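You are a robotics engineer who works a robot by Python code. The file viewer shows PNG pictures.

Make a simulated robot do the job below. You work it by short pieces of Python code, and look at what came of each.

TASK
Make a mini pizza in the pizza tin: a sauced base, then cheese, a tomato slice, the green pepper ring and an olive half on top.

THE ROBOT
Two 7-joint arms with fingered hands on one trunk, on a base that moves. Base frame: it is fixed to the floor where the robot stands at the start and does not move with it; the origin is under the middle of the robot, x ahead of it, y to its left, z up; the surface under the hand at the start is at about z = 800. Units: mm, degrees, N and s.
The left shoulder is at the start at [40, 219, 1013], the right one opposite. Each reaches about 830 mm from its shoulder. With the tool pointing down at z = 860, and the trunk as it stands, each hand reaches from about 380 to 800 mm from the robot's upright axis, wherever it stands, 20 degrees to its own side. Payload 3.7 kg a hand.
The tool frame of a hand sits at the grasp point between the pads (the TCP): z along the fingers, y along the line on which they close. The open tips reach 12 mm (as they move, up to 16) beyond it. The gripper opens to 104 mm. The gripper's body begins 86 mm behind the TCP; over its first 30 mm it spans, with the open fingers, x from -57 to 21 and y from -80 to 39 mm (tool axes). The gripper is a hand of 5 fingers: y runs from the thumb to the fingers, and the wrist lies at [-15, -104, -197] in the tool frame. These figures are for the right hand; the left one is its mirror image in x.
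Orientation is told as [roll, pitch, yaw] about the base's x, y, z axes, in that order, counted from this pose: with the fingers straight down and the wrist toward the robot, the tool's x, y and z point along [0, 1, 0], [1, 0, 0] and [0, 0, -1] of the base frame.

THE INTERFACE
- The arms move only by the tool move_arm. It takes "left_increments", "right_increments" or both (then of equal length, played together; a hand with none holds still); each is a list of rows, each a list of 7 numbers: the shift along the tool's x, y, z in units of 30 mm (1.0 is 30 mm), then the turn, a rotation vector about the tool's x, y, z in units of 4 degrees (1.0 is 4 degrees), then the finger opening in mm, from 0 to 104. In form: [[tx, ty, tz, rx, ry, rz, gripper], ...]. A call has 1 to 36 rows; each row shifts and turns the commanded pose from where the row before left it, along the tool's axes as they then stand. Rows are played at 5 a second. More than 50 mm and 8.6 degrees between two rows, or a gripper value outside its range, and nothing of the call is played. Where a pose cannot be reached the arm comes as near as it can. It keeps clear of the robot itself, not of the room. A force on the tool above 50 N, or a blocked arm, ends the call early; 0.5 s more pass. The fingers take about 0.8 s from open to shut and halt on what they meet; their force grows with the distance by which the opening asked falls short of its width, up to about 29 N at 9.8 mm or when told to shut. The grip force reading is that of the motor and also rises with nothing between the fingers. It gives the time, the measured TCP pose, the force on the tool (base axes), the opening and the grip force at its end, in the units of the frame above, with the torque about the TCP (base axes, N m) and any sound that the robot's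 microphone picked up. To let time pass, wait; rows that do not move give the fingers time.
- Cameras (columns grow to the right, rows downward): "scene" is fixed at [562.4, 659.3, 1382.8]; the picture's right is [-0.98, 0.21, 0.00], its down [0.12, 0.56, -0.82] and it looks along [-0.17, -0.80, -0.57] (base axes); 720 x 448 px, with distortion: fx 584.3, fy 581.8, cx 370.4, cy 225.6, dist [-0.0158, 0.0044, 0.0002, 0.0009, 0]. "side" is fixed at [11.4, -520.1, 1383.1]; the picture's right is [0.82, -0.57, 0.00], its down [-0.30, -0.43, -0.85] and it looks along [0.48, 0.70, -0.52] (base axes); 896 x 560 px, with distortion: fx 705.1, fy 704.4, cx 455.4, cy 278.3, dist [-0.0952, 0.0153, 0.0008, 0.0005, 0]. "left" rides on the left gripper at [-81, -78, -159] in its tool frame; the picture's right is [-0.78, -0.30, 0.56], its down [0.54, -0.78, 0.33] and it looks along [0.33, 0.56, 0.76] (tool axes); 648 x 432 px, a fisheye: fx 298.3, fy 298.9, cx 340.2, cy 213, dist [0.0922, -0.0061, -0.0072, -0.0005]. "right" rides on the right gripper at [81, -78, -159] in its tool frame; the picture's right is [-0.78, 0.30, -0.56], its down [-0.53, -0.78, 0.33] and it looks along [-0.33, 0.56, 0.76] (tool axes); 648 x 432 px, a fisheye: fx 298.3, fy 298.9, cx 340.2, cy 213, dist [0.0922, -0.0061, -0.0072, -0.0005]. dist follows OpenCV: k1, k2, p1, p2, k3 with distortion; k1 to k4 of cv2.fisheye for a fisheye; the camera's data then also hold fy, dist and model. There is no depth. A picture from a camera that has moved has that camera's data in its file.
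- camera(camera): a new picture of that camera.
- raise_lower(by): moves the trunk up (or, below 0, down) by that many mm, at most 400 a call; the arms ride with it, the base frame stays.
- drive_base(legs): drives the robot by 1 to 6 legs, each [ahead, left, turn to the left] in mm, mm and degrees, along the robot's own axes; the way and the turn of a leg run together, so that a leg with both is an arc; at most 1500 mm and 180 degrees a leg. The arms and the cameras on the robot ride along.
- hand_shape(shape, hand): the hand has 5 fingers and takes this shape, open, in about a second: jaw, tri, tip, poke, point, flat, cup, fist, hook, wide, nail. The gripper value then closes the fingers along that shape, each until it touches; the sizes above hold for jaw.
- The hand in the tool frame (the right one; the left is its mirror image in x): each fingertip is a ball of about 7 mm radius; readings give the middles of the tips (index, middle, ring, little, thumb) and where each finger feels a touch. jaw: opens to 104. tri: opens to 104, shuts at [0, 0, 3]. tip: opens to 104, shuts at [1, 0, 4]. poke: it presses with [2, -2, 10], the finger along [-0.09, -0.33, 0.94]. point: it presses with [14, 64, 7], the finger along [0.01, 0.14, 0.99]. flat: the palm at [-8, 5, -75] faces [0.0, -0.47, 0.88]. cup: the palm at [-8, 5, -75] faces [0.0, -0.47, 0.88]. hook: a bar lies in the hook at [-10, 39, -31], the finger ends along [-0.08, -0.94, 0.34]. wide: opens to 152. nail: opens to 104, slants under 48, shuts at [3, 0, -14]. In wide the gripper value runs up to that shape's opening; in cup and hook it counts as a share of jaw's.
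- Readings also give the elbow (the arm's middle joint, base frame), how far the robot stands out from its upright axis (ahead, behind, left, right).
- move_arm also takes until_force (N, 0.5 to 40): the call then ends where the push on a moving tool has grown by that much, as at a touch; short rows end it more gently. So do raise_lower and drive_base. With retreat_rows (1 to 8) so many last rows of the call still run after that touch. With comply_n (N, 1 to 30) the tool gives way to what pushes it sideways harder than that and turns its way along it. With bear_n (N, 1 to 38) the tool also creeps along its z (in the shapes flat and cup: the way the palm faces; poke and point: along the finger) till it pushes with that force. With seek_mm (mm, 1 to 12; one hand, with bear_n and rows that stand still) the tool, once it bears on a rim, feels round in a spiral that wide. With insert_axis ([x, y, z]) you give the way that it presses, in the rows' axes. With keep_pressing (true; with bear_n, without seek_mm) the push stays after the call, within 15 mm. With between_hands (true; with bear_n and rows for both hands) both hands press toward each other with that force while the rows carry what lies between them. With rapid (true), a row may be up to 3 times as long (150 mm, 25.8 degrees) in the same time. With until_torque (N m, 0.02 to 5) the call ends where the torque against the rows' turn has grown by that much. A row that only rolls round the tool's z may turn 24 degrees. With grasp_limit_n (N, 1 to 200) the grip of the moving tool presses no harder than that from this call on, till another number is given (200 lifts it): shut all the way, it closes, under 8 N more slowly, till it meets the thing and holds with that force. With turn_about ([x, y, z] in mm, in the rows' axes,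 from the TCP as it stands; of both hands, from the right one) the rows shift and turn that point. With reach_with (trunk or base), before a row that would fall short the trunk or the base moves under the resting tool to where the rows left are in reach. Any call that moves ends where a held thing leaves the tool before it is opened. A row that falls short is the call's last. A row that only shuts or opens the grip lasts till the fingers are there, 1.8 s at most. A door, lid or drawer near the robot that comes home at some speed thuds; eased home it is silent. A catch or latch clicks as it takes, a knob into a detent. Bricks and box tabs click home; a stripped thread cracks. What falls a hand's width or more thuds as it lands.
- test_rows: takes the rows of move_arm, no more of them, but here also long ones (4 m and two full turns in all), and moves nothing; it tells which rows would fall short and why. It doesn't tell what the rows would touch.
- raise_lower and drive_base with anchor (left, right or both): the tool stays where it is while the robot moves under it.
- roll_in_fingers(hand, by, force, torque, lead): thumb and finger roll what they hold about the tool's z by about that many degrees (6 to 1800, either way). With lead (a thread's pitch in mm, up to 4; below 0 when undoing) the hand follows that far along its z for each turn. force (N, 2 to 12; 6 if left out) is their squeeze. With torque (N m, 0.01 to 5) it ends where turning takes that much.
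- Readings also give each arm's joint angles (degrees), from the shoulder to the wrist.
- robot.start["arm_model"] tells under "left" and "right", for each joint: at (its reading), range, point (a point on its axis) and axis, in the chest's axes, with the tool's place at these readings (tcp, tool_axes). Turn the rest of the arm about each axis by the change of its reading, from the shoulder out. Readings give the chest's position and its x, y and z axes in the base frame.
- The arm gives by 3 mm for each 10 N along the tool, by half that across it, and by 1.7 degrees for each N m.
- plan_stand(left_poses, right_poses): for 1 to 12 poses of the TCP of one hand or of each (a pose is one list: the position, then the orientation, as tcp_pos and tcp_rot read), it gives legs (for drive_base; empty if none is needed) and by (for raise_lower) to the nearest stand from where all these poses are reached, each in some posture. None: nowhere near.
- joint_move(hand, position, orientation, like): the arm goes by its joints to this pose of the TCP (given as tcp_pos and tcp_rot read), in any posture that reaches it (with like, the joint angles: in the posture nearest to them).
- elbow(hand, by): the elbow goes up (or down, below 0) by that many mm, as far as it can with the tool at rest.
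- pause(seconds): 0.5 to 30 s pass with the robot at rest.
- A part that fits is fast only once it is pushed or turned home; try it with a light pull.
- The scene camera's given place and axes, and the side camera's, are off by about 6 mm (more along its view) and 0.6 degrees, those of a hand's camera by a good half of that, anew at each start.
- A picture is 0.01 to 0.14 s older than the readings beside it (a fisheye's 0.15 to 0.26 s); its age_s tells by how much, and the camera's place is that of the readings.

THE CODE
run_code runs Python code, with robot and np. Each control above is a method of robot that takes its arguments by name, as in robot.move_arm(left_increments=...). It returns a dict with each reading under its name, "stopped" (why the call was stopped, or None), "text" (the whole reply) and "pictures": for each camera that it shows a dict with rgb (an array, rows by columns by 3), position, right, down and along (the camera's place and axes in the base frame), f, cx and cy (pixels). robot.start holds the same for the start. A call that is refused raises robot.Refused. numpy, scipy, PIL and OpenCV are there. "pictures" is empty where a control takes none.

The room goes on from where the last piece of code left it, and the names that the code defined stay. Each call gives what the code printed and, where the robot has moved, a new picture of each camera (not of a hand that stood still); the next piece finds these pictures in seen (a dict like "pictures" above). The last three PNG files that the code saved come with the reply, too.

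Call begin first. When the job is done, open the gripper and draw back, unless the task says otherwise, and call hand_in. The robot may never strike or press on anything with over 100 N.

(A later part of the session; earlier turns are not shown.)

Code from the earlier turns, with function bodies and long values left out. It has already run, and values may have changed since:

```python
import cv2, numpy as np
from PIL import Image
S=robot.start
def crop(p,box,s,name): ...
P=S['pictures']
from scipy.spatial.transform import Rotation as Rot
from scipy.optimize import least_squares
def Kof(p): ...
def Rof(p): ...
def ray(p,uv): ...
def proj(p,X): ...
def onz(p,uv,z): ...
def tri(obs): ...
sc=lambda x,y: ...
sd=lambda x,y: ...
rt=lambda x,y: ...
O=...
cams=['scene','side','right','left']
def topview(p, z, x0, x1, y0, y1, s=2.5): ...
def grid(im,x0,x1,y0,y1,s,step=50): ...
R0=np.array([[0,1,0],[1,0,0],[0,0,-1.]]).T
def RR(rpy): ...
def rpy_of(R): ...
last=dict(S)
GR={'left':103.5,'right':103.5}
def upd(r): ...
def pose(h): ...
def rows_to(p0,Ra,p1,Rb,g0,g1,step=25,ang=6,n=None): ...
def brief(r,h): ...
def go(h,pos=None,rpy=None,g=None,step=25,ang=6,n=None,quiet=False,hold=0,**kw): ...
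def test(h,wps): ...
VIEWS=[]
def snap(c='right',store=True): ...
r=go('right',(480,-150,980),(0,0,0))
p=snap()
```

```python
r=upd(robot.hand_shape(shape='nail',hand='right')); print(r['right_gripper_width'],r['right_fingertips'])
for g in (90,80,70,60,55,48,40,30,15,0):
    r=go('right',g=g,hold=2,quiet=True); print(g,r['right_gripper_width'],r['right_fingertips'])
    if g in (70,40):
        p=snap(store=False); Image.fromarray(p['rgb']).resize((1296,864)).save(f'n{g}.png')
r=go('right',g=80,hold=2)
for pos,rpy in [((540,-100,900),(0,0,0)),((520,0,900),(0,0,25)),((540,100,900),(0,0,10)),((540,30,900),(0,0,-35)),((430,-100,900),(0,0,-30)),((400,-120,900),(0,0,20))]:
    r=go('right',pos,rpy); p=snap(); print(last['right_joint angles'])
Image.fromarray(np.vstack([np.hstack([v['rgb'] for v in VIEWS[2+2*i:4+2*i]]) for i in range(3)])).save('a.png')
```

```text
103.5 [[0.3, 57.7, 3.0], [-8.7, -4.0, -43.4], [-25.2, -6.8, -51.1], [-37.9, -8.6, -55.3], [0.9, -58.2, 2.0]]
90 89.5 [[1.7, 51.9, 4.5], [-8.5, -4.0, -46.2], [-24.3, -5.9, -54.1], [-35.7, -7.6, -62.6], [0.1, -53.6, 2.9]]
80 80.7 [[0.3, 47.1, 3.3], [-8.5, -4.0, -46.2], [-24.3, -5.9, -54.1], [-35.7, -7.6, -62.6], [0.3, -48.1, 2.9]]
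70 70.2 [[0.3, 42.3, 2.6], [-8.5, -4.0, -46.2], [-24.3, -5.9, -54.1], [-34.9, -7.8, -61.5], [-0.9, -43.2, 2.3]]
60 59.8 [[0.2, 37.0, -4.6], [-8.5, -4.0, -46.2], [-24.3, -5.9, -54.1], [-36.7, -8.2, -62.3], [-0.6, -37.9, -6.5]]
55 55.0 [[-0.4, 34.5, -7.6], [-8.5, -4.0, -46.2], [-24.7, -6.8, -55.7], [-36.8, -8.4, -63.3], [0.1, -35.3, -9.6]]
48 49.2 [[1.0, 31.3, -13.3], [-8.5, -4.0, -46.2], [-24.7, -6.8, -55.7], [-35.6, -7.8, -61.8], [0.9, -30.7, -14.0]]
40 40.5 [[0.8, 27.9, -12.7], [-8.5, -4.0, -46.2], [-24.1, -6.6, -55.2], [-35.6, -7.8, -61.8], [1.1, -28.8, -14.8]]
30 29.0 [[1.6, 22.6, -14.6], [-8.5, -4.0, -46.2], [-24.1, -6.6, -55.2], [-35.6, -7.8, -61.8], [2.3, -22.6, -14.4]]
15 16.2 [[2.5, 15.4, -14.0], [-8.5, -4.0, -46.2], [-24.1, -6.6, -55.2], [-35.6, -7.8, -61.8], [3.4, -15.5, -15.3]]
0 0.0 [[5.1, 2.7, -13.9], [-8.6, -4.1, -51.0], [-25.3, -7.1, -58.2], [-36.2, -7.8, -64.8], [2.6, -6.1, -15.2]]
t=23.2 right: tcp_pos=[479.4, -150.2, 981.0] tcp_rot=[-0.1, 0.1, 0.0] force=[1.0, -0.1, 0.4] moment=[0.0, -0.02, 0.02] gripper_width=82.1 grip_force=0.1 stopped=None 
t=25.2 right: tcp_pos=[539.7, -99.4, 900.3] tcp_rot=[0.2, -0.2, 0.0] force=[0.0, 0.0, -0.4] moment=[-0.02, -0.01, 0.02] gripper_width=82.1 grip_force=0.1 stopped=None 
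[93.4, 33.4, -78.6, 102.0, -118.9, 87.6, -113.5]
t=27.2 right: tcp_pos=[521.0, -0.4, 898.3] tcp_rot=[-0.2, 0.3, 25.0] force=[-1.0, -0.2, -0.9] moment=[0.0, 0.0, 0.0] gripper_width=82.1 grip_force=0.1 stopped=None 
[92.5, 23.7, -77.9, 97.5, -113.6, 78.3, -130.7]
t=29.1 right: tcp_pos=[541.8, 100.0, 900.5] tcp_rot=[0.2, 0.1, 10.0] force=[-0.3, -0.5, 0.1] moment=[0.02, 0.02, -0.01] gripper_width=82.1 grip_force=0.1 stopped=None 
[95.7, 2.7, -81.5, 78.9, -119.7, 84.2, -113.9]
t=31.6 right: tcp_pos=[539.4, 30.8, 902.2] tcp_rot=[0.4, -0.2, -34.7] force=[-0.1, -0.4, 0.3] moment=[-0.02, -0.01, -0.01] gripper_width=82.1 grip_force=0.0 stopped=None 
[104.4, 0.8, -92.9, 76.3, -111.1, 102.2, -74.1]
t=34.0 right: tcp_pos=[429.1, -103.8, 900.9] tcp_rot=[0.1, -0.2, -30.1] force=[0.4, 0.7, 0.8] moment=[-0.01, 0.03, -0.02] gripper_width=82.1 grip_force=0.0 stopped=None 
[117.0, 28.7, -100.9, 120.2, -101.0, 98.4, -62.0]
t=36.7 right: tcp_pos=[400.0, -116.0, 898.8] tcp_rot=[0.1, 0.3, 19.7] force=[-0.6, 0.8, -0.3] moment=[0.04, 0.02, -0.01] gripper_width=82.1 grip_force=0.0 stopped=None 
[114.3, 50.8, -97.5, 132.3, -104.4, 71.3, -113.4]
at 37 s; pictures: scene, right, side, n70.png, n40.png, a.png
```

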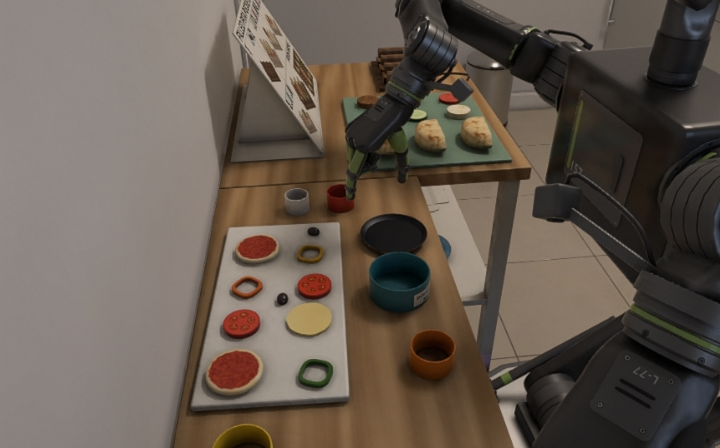

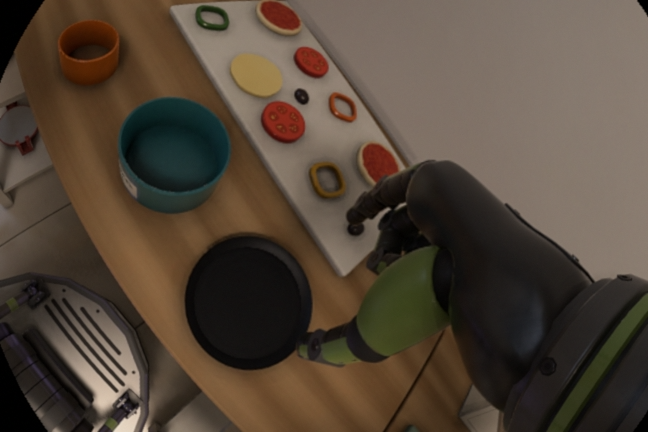

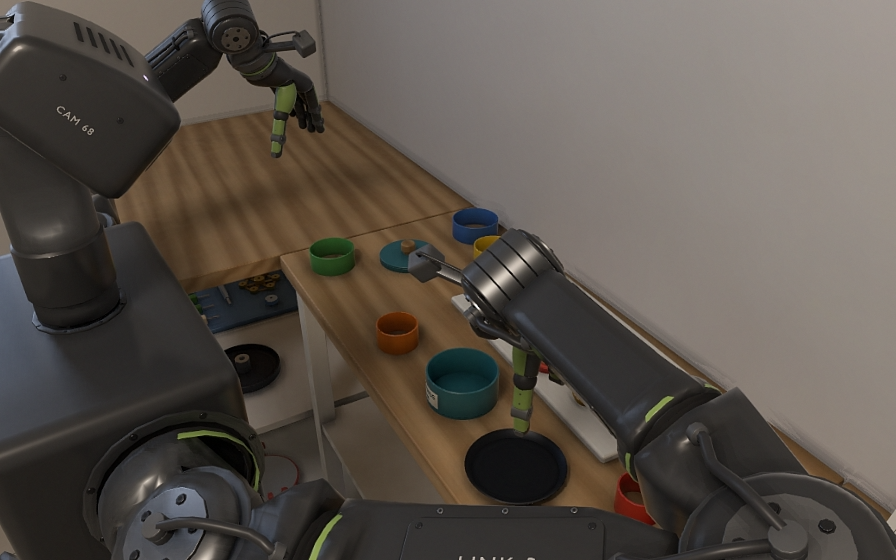

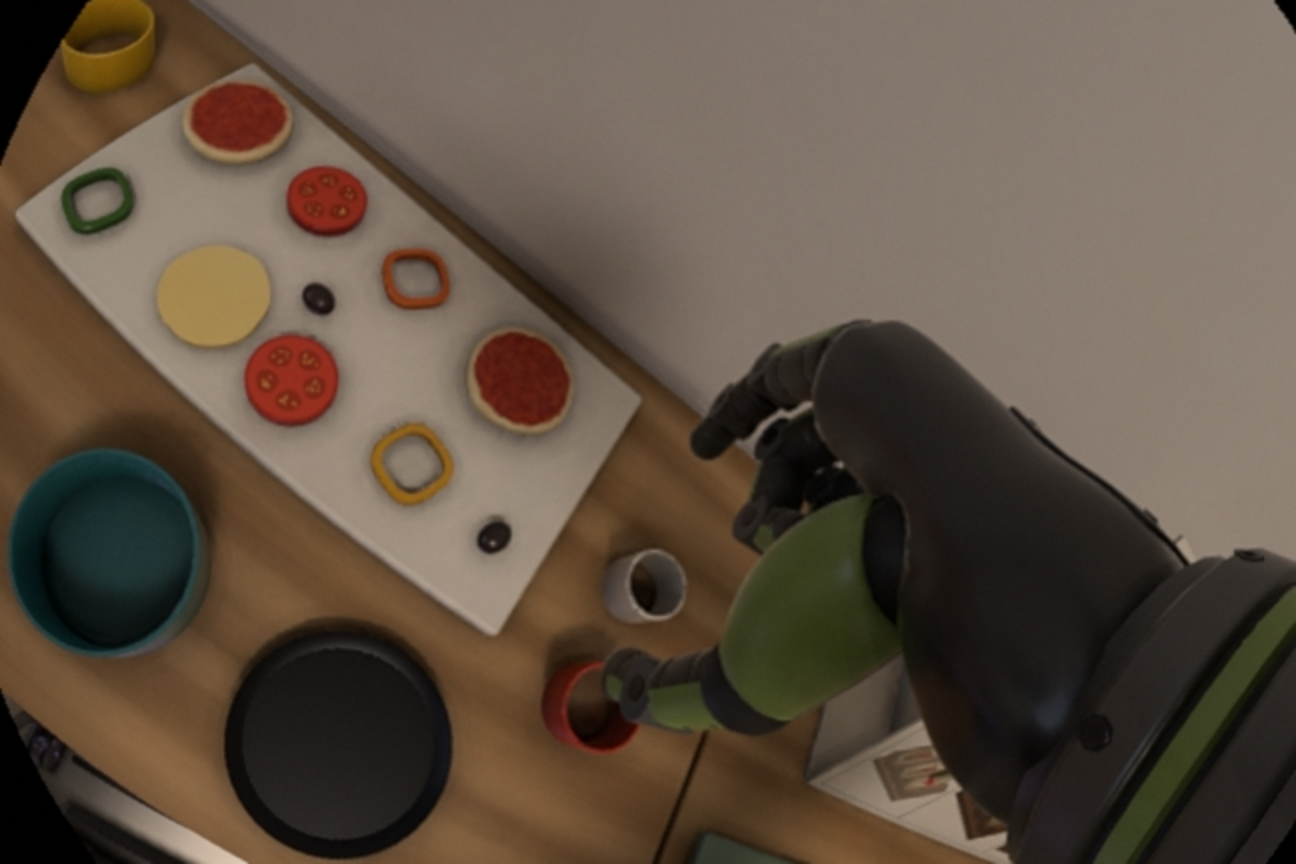

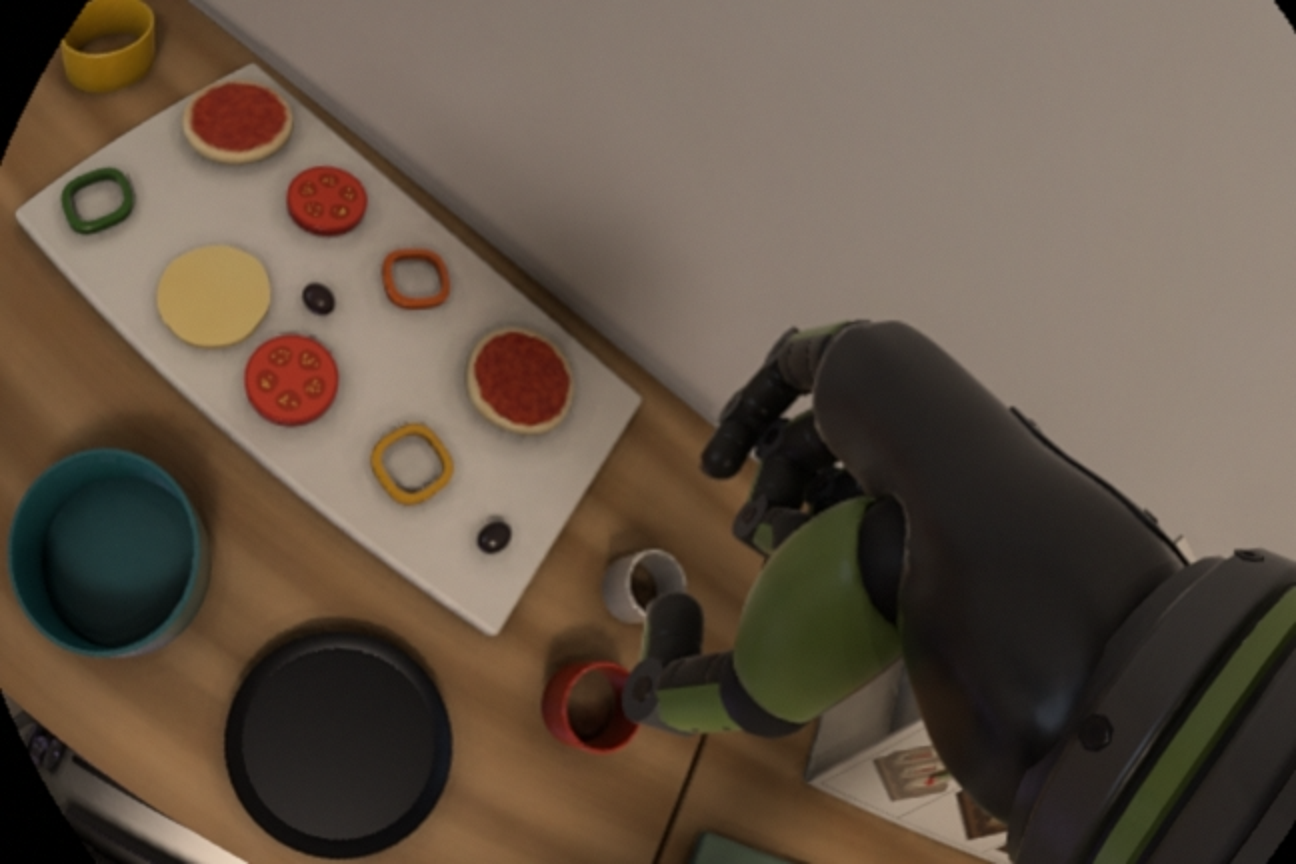

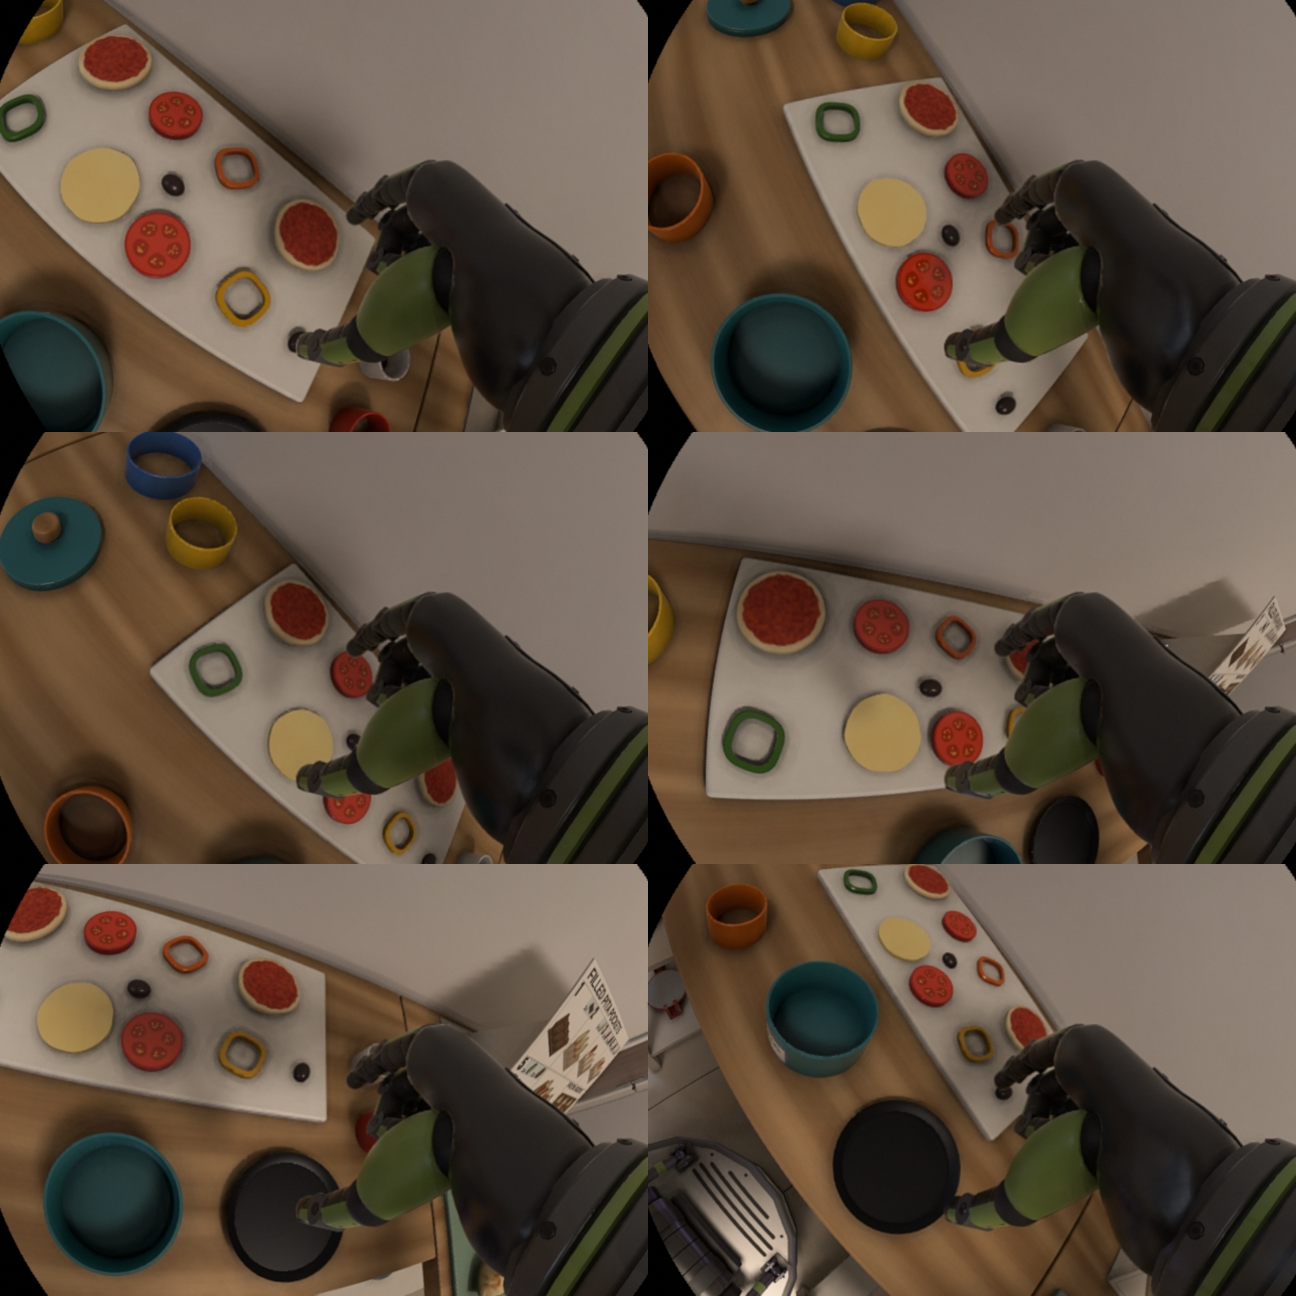

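```python
OBJ={'base1':([636,149,823],'red',40),'base2':([595,-98,823],'red',40),'tomA':([625,65,818],'red',32),'tomB':([518,9,818],'red',32),
'cheese':([533,74,815],'yel',38),'green':([537,172,817],'grn',30),'orange':([615,-9,817],'org',30),'yellow':([515,-70,817],'yel',30),'olive1':([566,26,817],'blk',16),'olive2':([499,-130,817],'blk',16)}
def seg(im,kind):
    f=im.astype(float); R_,G_,B_=f[...,0],f[...,1],f[...,2]; s=R_+G_+B_+1
    if kind=='red': return (R_-G_)/(R_+G_+1)>0.27
    if kind=='org': return (R_-B_)/(R_+B_+1)>0.33
    if kind=='yel': return (G_-B_)/(G_+B_+1)>0.19
    if kind=='grn': return (G_-R_)/(G_+R_+1)>0.03
    if kind=='blk': return s<0.55*np.percentile(s,85)
def detect(p,X,kind,rad,s=3,dbg=None):
    X=np.array(X,float); uv0=proj(p,X)[0]; H,W=p['rgb'].shape[:2]
    if not(12<uv0[0]<W-12 and 12<uv0[1]<H-12): return None
    for it in range(2):
        w=rad+8
        im=topview(p,X[2],X[0]-w,X[0]+w,X[1]-w,X[1]+w,s)
        m=seg(im,kind).astype(np.uint8); m=cv2.morphologyEx(m,cv2.MORPH_OPEN,np.ones((3,3)))
        cs,_=cv2.findContours(m,cv2.RETR_EXTERNAL,cv2.CHAIN_APPROX_NONE)
        best=None
        for c in cs:
            h=cv2.convexHull(c); M=cv2.moments(h)
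            if M['m00']<0.15*np.pi*(rad*s)**2: continue
            cx,cy=M['m10']/M['m00'],M['m01']/M['m00']; d=np.hypot(cx-w*s,cy-w*s)
            if best is None or d<best[0]: best=(d,cx,cy,M['m00'],h)
        if best is None: return None
        X=np.array([X[0]+w-best[2]/s,X[1]+w-best[1]/s,X[2]])
    if dbg is not None:
        im=im.copy(); cv2.drawContours(im,[best[4]],-1,(0,255,255),1); dbg.append(cv2.resize(im,(120,120)))
    return proj(p,X)[0],2*np.sqrt(best[3]/np.pi)/s,X
ALL=VIEWS+[P['scene'],P['side'],P['left']]
D={};tiles=[]
for i,p in enumerate(ALL):
    row=[]
    for k,(X,kind,rad) in OBJ.items():
        dbg=[]; d=detect(p,X,kind,rad,dbg=dbg)
        if d is not None: D[i,k]=d; t=dbg[0]; cv2.putText(t,f"{i} {d[1]:.1f}",(2,12),0,0.4,(0,0,255),1); row.append(t)
        else: row.append(np.zeros((120,120,3),np.uint8))
    tiles.append(np.hstack(row))
Image.fromarray(np.vstack(tiles)).save('a.png')
```

```text
at 37 s; pictures: a.png
```

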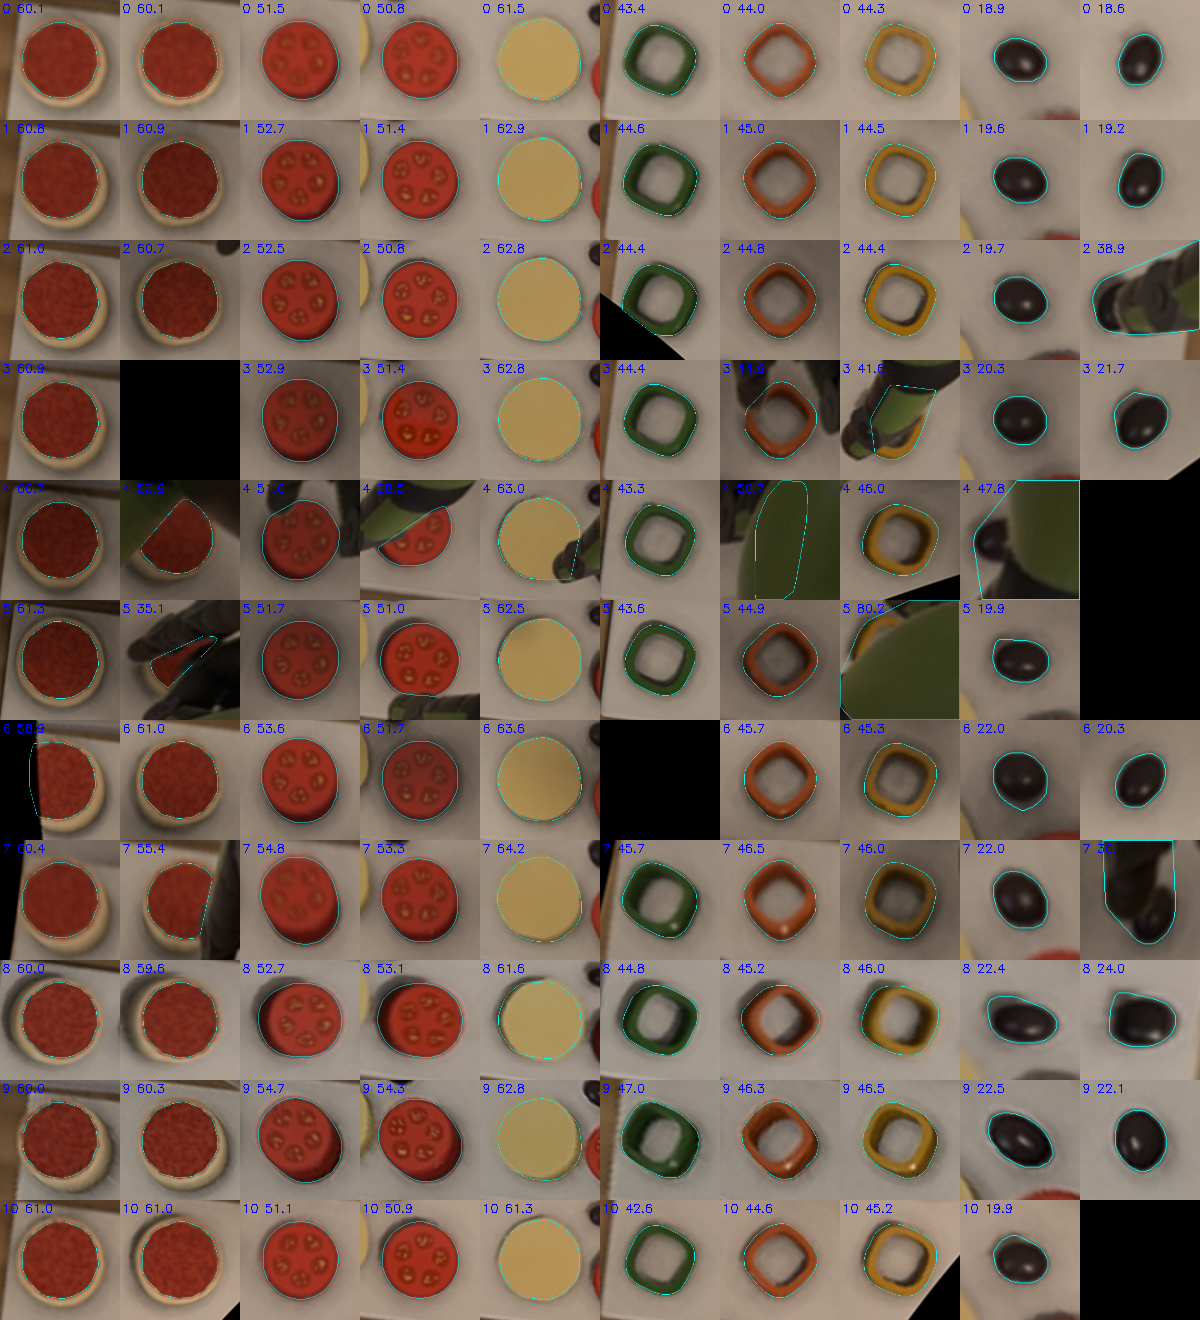

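```python
bad={(2,'olive2'),(3,'orange'),(3,'yellow'),(4,'base2'),(4,'tomA'),(4,'tomB'),(4,'cheese'),(4,'orange'),(4,'olive1'),(5,'base2'),(5,'yellow'),(5,'tomB'),(6,'base1'),(7,'base2'),(7,'olive2'),(8,'olive1'),(8,'olive2'),(2,'green')}
obs=[(i,k,d[0]) for (i,k),d in D.items() if (i,k) not in bad]
names=list(OBJ); camname=['right']*len(VIEWS)+['scene','side','left']
CN=['right','scene','side','left']
def corr(p,c):
    q=dict(p); R=Rof(p); q['position']=p['position']+R.T@c[:3]
    R2=Rot.from_rotvec(c[3:6],degrees=True).as_matrix()@R
    q['right'],q['down'],q['along']=R2; return q
nv=len(VIEWS)
def unpack(x):
    C={n:x[6*j:6*j+6] for j,n in enumerate(CN)}; X={n:x[24+3*j:27+3*j] for j,n in enumerate(names)}; E=x[24+3*len(names):].reshape(-1,6); return C,X,E
def res(x):
    C,X,E=unpack(x); Q=[corr(p,C[c]+(E[i] if i<nv else 0)) for i,(p,c) in enumerate(zip(ALL,camname))]
    r=[(proj(Q[i],X[k])[0]-uv)/0.4 for i,k,uv in obs]
    for n in CN:
        s=1 if n in('scene','side') else .6
        r.append(C[n]/np.array([4,4,7,.4,.4,.4])/s)
    r.append((E/np.array([.3,.3,.3,.08,.08,.08])).ravel())
    return np.concatenate(r)
x0=np.r_[np.zeros(24),np.concatenate([OBJ[n][0] for n in names]),np.zeros(6*nv)]
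sol=least_squares(res,x0,loss='soft_l1')
CAL,XO,E=unpack(sol.x)
print('rms px',np.sqrt(np.mean((sol.fun[:2*len(obs)]*.4)**2)))
cov=np.linalg.inv(sol.jac.T@sol.jac); sdv=np.sqrt(np.diag(cov))
for n in CN: print(n,CAL[n].round(2))
print(sdv[:6].round(2),sdv[24:36].round(2))
for n in names: print(n,XO[n].round(1))
print(E.round(2))
def C_(p,c): return corr(p,CAL[c])
Image.fromarray(grid(topview(C_(VIEWS[1],'right'),812,300,720,-300,250,2.2),300,720,-300,250,2.2)).save('a.png')
Image.fromarray(grid(topview(C_(seen['scene'],'scene'),800,300,720,-300,250,2.2),300,720,-300,250,2.2)).save('b.png')
```

```text
rms px 0.15216184647599706
right [ 0.87 -4.08  2.8   0.25 -0.14  0.13]
scene [-2.41 -0.35 -2.98  0.12  0.76  0.02]
side [ 0.17 -0.43 -0.08 -0.13  0.05 -0.08]
left [ 2.12  0.75 -0.53  0.1  -0.11 -0.01]
[1.45 1.15 1.98 0.13 0.12 0.1 ] [0.87 0.85 2.63 0.75 0.84 2.64 0.77 0.82 2.61 0.66 0.74 2.53]
base1 [638.1 148.1 823.7]
base2 [ 598.4 -100.3  823.9]
tomA [627.4  63.8 818.9]
tomB [520.4   7.1 819. ]
cheese [535.4  72.3 816.5]
green [539.  169.9 818.2]
orange [617.8 -11.8 818. ]
yellow [517.4 -71.8 818.1]
olive1 [569.3  24.8 817. ]
olive2 [ 505.5 -130.7  817.6]
[[ 0.05  0.02 -0.   -0.   -0.01  0.01]
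 [-0.1   0.1   0.03  0.09  0.03 -0.  ]
 [ 0.35 -0.2   0.02 -0.07 -0.14 -0.05]
 [-0.06  0.05  0.04  0.05 -0.   -0.03]
 [ 0.01 -0.16 -0.05 -0.06 -0.01  0.01]
 [ 0.09  0.5   0.04  0.08 -0.03  0.09]
 [-0.1  -0.3  -0.06 -0.08  0.04 -0.05]
 [-0.12  0.07 -0.    0.02  0.05  0.04]]
at 37 s; pictures: a.png, b.png
```

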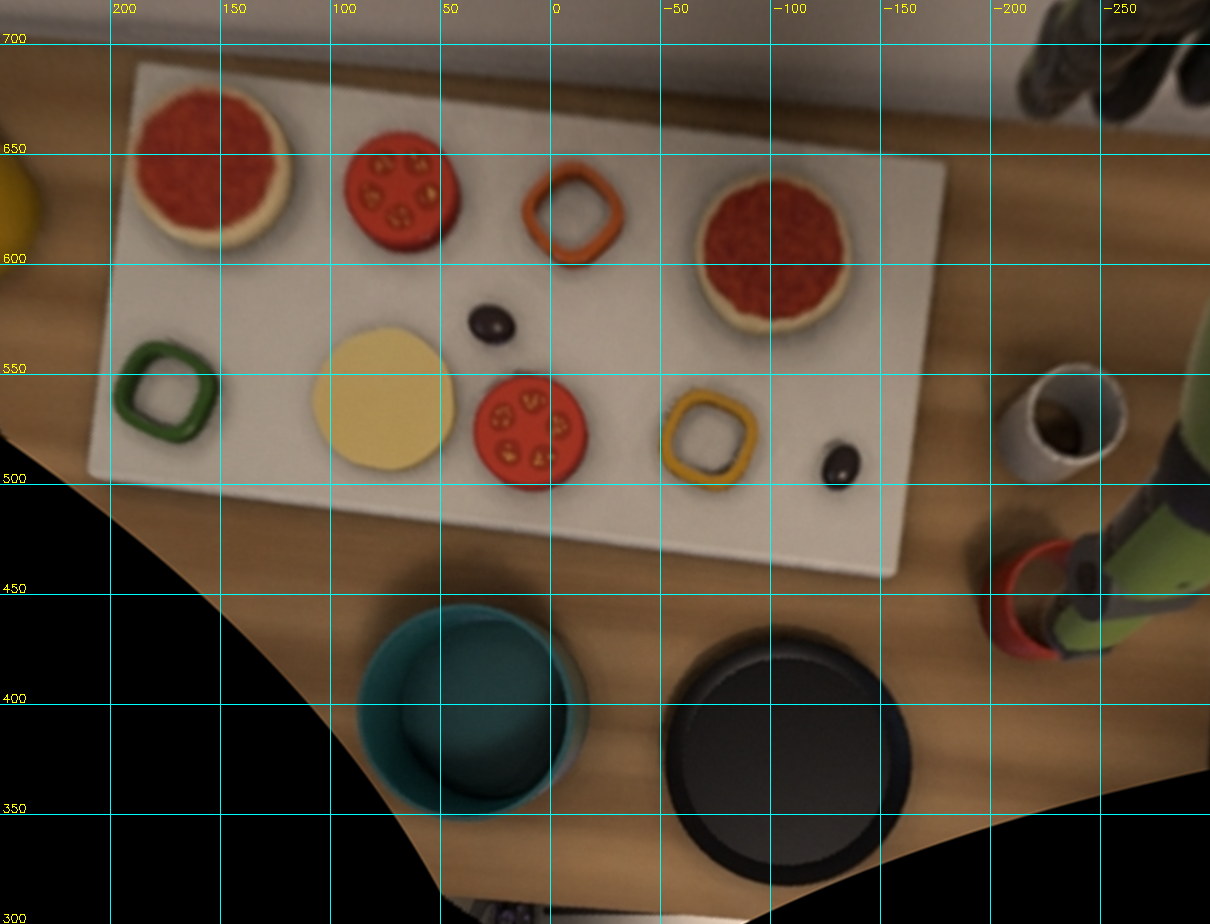

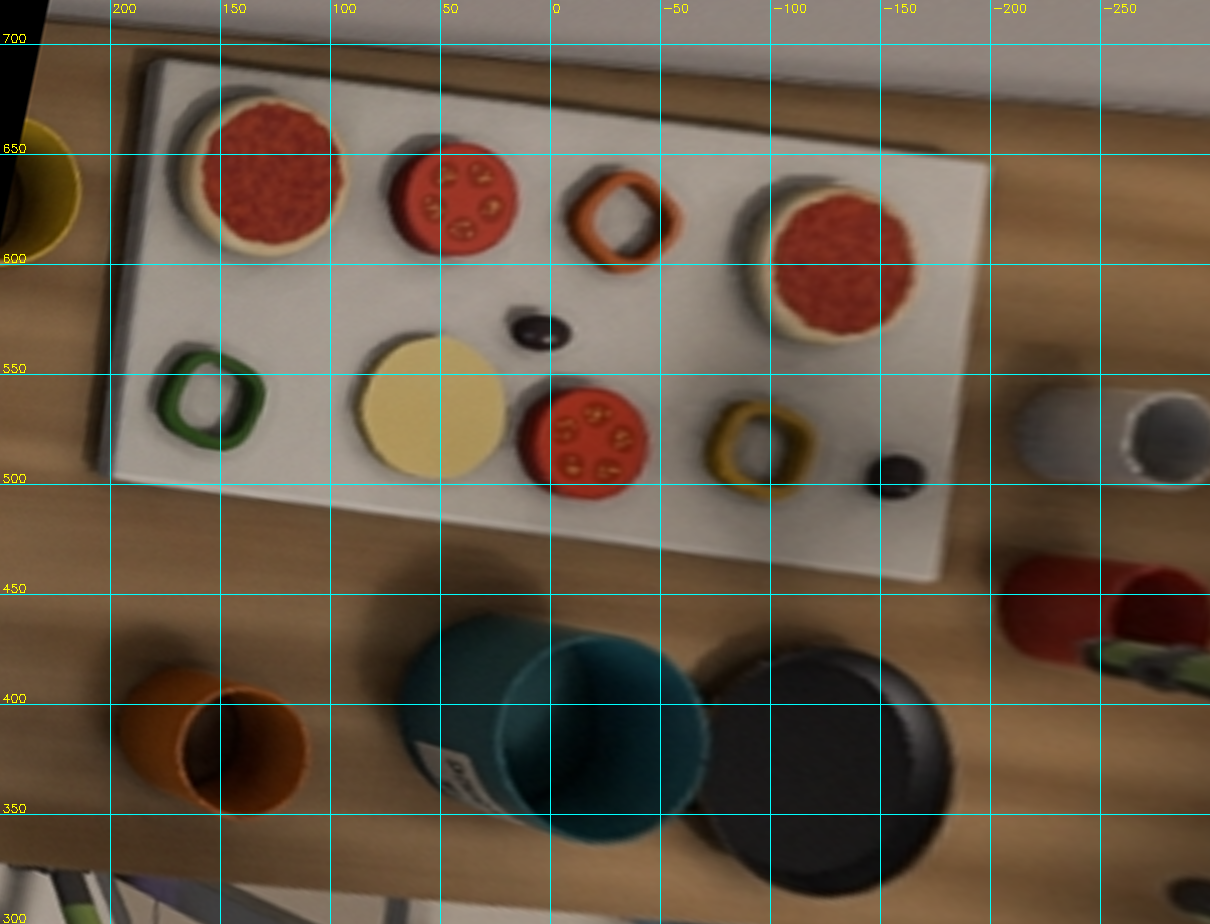

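```python
r=go('right',(480,-130,920),(0,0,-10))
for sh in ('tip','tri'):
    r=upd(robot.hand_shape(shape=sh,hand='right')); print(sh,r['right_gripper_width'],r['right_fingertips'])
    for g in (90,80,70,60,50,40):
        r=go('right',g=g,hold=2,quiet=True); print(g,r['right_gripper_width'],r['right_fingertips'])
r=go('right',g=86,hold=2)
# tin rim
tiles=[]
for p,c in [(VIEWS[0],'right'),(VIEWS[1],'right'),(VIEWS[7],'right'),(seen['scene'],'scene'),(seen['side'],'side')]:
    row=[]
    for z in (804,814):
        im=topview(C_(p,c),z,305,445,-178,-38,2); im=(255*(im/255.)**0.55).astype(np.uint8)
        cv2.circle(im,(140,140),112,(255,0,0),1); cv2.circle(im,(140,140),96,(0,255,0),1)
        row.append(im)
    tiles.append(np.vstack(row))
Image.fromarray(np.hstack(tiles)).save('a.png')
```

```text
t=38.7 right: tcp_pos=[480.9, -131.2, 920.4] tcp_rot=[-0.1, 0.1, -9.9] force=[-0.3, 0.4, 1.0] moment=[0.0, 0.02, 0.0] gripper_width=82.1 grip_force=0.1 stopped=None 
tip 91.9 [[-0.5, 58.2, 2.1], [-9.0, -2.8, -46.9], [-25.1, -7.0, -55.6], [-36.9, -8.5, -62.2], [0.2, -59.7, 1.7]]
90 90.8 [[0.1, 51.7, 4.2], [-9.0, -2.8, -46.9], [-25.1, -7.0, -55.6], [-36.9, -8.5, -62.2], [0.6, -52.9, 2.7]]
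80 80.0 [[-0.3, 46.0, 4.1], [-9.3, -4.0, -47.9], [-25.1, -7.0, -55.6], [-37.3, -7.7, -62.3], [-0.5, -46.8, 3.0]]
70 70.1 [[-0.5, 40.9, 4.3], [-9.3, -4.0, -47.9], [-25.1, -7.0, -55.6], [-35.8, -9.2, -62.3], [0.4, -43.2, 3.2]]
60 61.7 [[0.0, 36.5, 3.8], [-9.3, -4.0, -47.9], [-25.1, -7.0, -55.6], [-36.0, -7.9, -61.8], [0.1, -38.4, 3.0]]
50 47.8 [[-0.3, 32.1, 3.7], [-9.3, -4.0, -47.9], [-25.1, -7.0, -55.6], [-37.0, -8.5, -62.5], [-0.8, -33.5, 3.3]]
40 40.3 [[-0.1, 26.9, 4.7], [-9.3, -4.0, -47.9], [-25.1, -7.0, -55.6], [-36.6, -7.3, -61.9], [-0.2, -28.0, 2.8]]
tri 96.4 [[6.9, 57.0, 4.1], [-8.8, 55.1, 4.2], [-25.6, -6.7, -56.5], [-36.6, -7.3, -61.9], [-0.5, -59.2, 2.3]]
90 91.4 [[7.8, 48.3, 5.9], [-9.0, 52.5, 4.1], [-25.1, -6.4, -55.2], [-36.6, -7.3, -61.9], [0.1, -52.5, 2.6]]
80 81.4 [[9.3, 46.7, 4.4], [-9.7, 47.3, 3.9], [-25.1, -6.4, -55.2], [-36.6, -7.3, -61.9], [0.2, -48.5, 3.3]]
70 69.5 [[8.9, 42.2, 3.4], [-9.2, 41.9, 3.5], [-25.1, -6.4, -55.2], [-35.6, -7.8, -60.8], [0.4, -42.0, 2.8]]
60 58.8 [[9.2, 36.4, 4.1], [-9.2, 36.7, 4.1], [-25.1, -6.4, -55.2], [-36.8, -8.1, -61.5], [-0.7, -37.1, 3.5]]
50 49.2 [[9.5, 32.0, 4.1], [-9.1, 32.0, 3.7], [-25.1, -6.4, -55.2], [-35.6, -7.5, -61.8], [-0.3, -32.6, 2.7]]
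40 39.9 [[9.5, 26.9, 2.8], [-8.6, 26.8, 3.6], [-25.1, -6.4, -55.2], [-36.9, -8.7, -61.1], [1.1, -28.5, 2.8]]
t=56.0 right: tcp_pos=[480.4, -131.1, 920.4] tcp_rot=[-0.1, 0.1, -9.7] force=[0.4, 0.7, 0.2] moment=[-0.01, 0.02, 0.01] gripper_width=84.8 grip_force=0.0 stopped=None
at 56 s; pictures: scene, right, side, a.png
```

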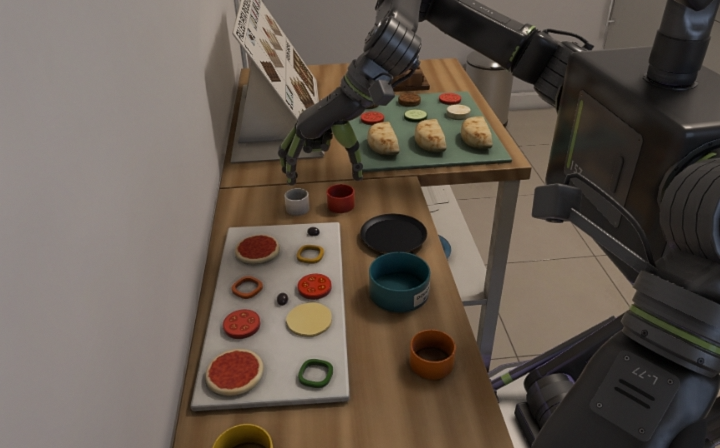

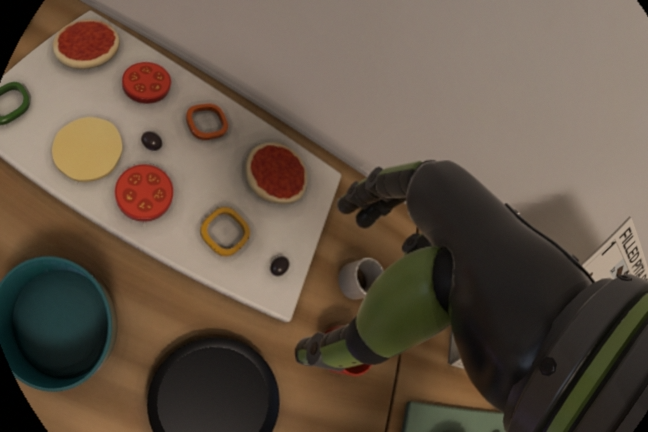

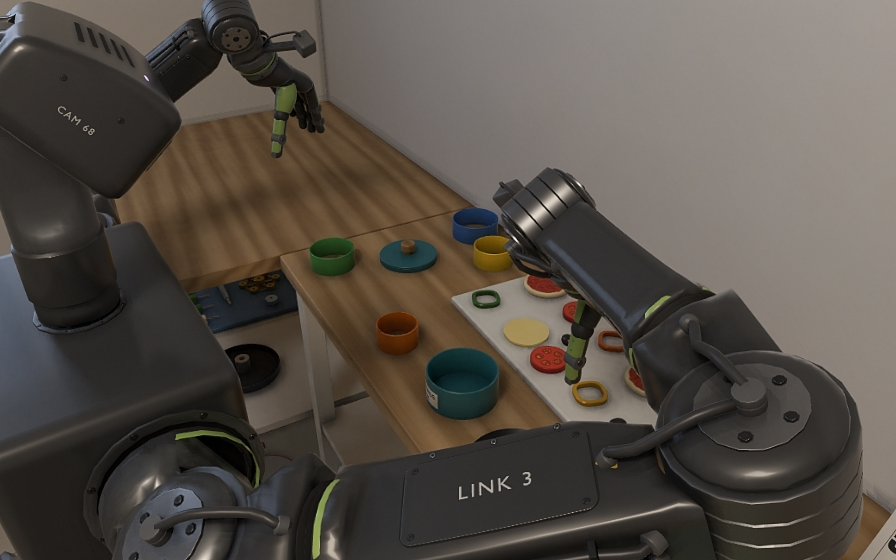

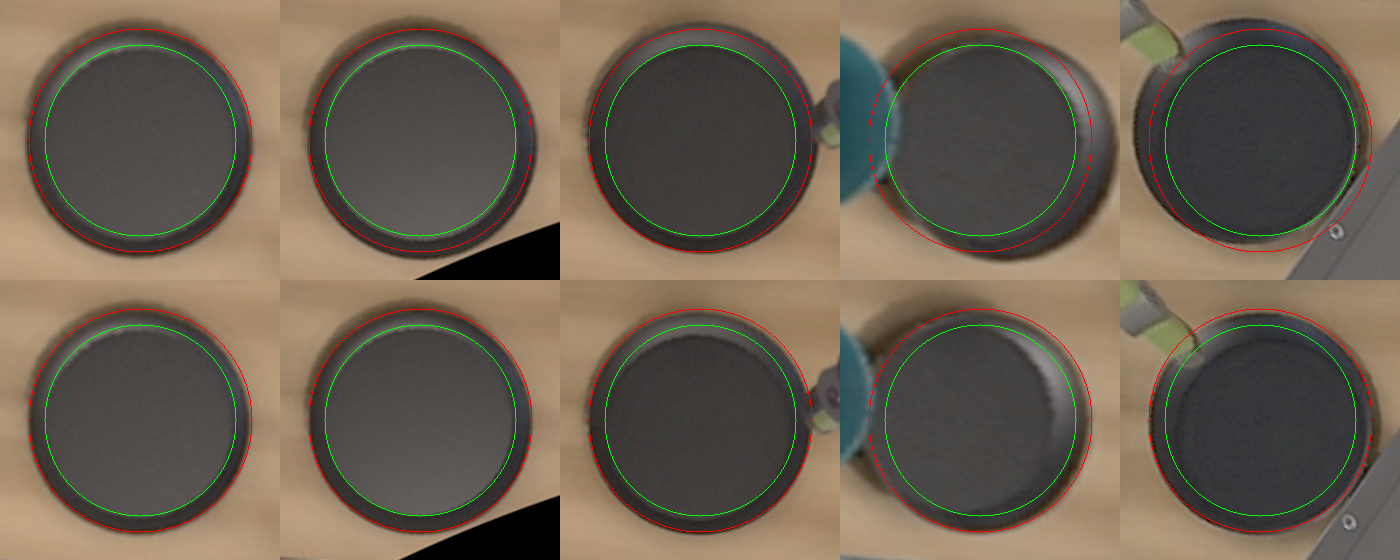

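```python
TIN=np.array([374.2,-108.])
r=go('right',(570,-100,875),(0,0,-8))
r=go('right',(598.4,-100.3,855),(0,0,-8),step=8,until_force=4)
def view(p,c,center,w=130,s=4,name='a.png',marks=(),circles=(),gamma=0.7):
    q=C_(p,c); uv=proj(q,center)[0]; x0,y0=int(uv[0]-w),int(uv[1]-w)
    im=np.array(Image.fromarray(p['rgb']).crop((x0,y0,x0+2*w,y0+2*w)).resize((2*w*s,2*w*s),Image.BICUBIC))
    im=(255*(im/255.)**gamma).astype(np.uint8)
    f=lambda X:((proj(q,X)-[x0,y0]+.5)*s-.5)
    for m in marks:
        u=f(m)[0]; cv2.drawMarker(im,(int(u[0]),int(u[1])),(0,255,255),cv2.MARKER_CROSS,10,1)
    for cc,rad in circles:
        a=np.linspace(0,2*np.pi,60); u=f(np.array(cc)+np.c_[np.cos(a),np.sin(a),0*a]*rad)
        for v in u: cv2.circle(im,(int(v[0]),int(v[1])),1,(255,255,0),-1)
    if name: Image.fromarray(im).save(name)
    return im
def tips(h='right',idx=(0,1,4)):
    p,R=pose(h); return [p+R@np.array(last[h+'_fingertips'][i]) for i in idx]
p=snap(); print(np.round(tips(),1))
view(p,'right',XO['base2'],marks=tips()+[XO['base2']],circles=[(XO['base2']-[0,0,4],35)])
ps=robot.camera(camera='scene')['pictures']['scene']
view(ps,'scene',XO['base2']+[0,0,60],w=100,s=5,name='b.png',marks=tips())
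print(detect(C_(p,'right'),XO['base2'],'red',40))
```

```text
t=57.5 right: tcp_pos=[569.5, -97.9, 873.4] tcp_rot=[-0.2, 0.1, -8.1] force=[0.1, 0.5, 0.0] moment=[0.01, 0.0, -0.04] gripper_width=84.8 grip_force=0.1 stopped=None 
t=59.3 right: tcp_pos=[597.8, -102.1, 855.7] tcp_rot=[-0.2, 0.1, -8.1] force=[-0.2, 0.3, 0.7] moment=[-0.01, 0.02, 0.02] gripper_width=84.8 grip_force=0.0 stopped=None 
[[ 648.8 -100.4  851. ]
 [ 645.4 -117.6  851.4]
 [ 547.3  -94.6  853.7]]
(array([308.55397047, 278.07066726]), np.float64(61.25723749015551), array([ 598.58987418, -100.72691512,  823.86272491]))
at 60 s; pictures: scene, right, side, a.png, b.png
```

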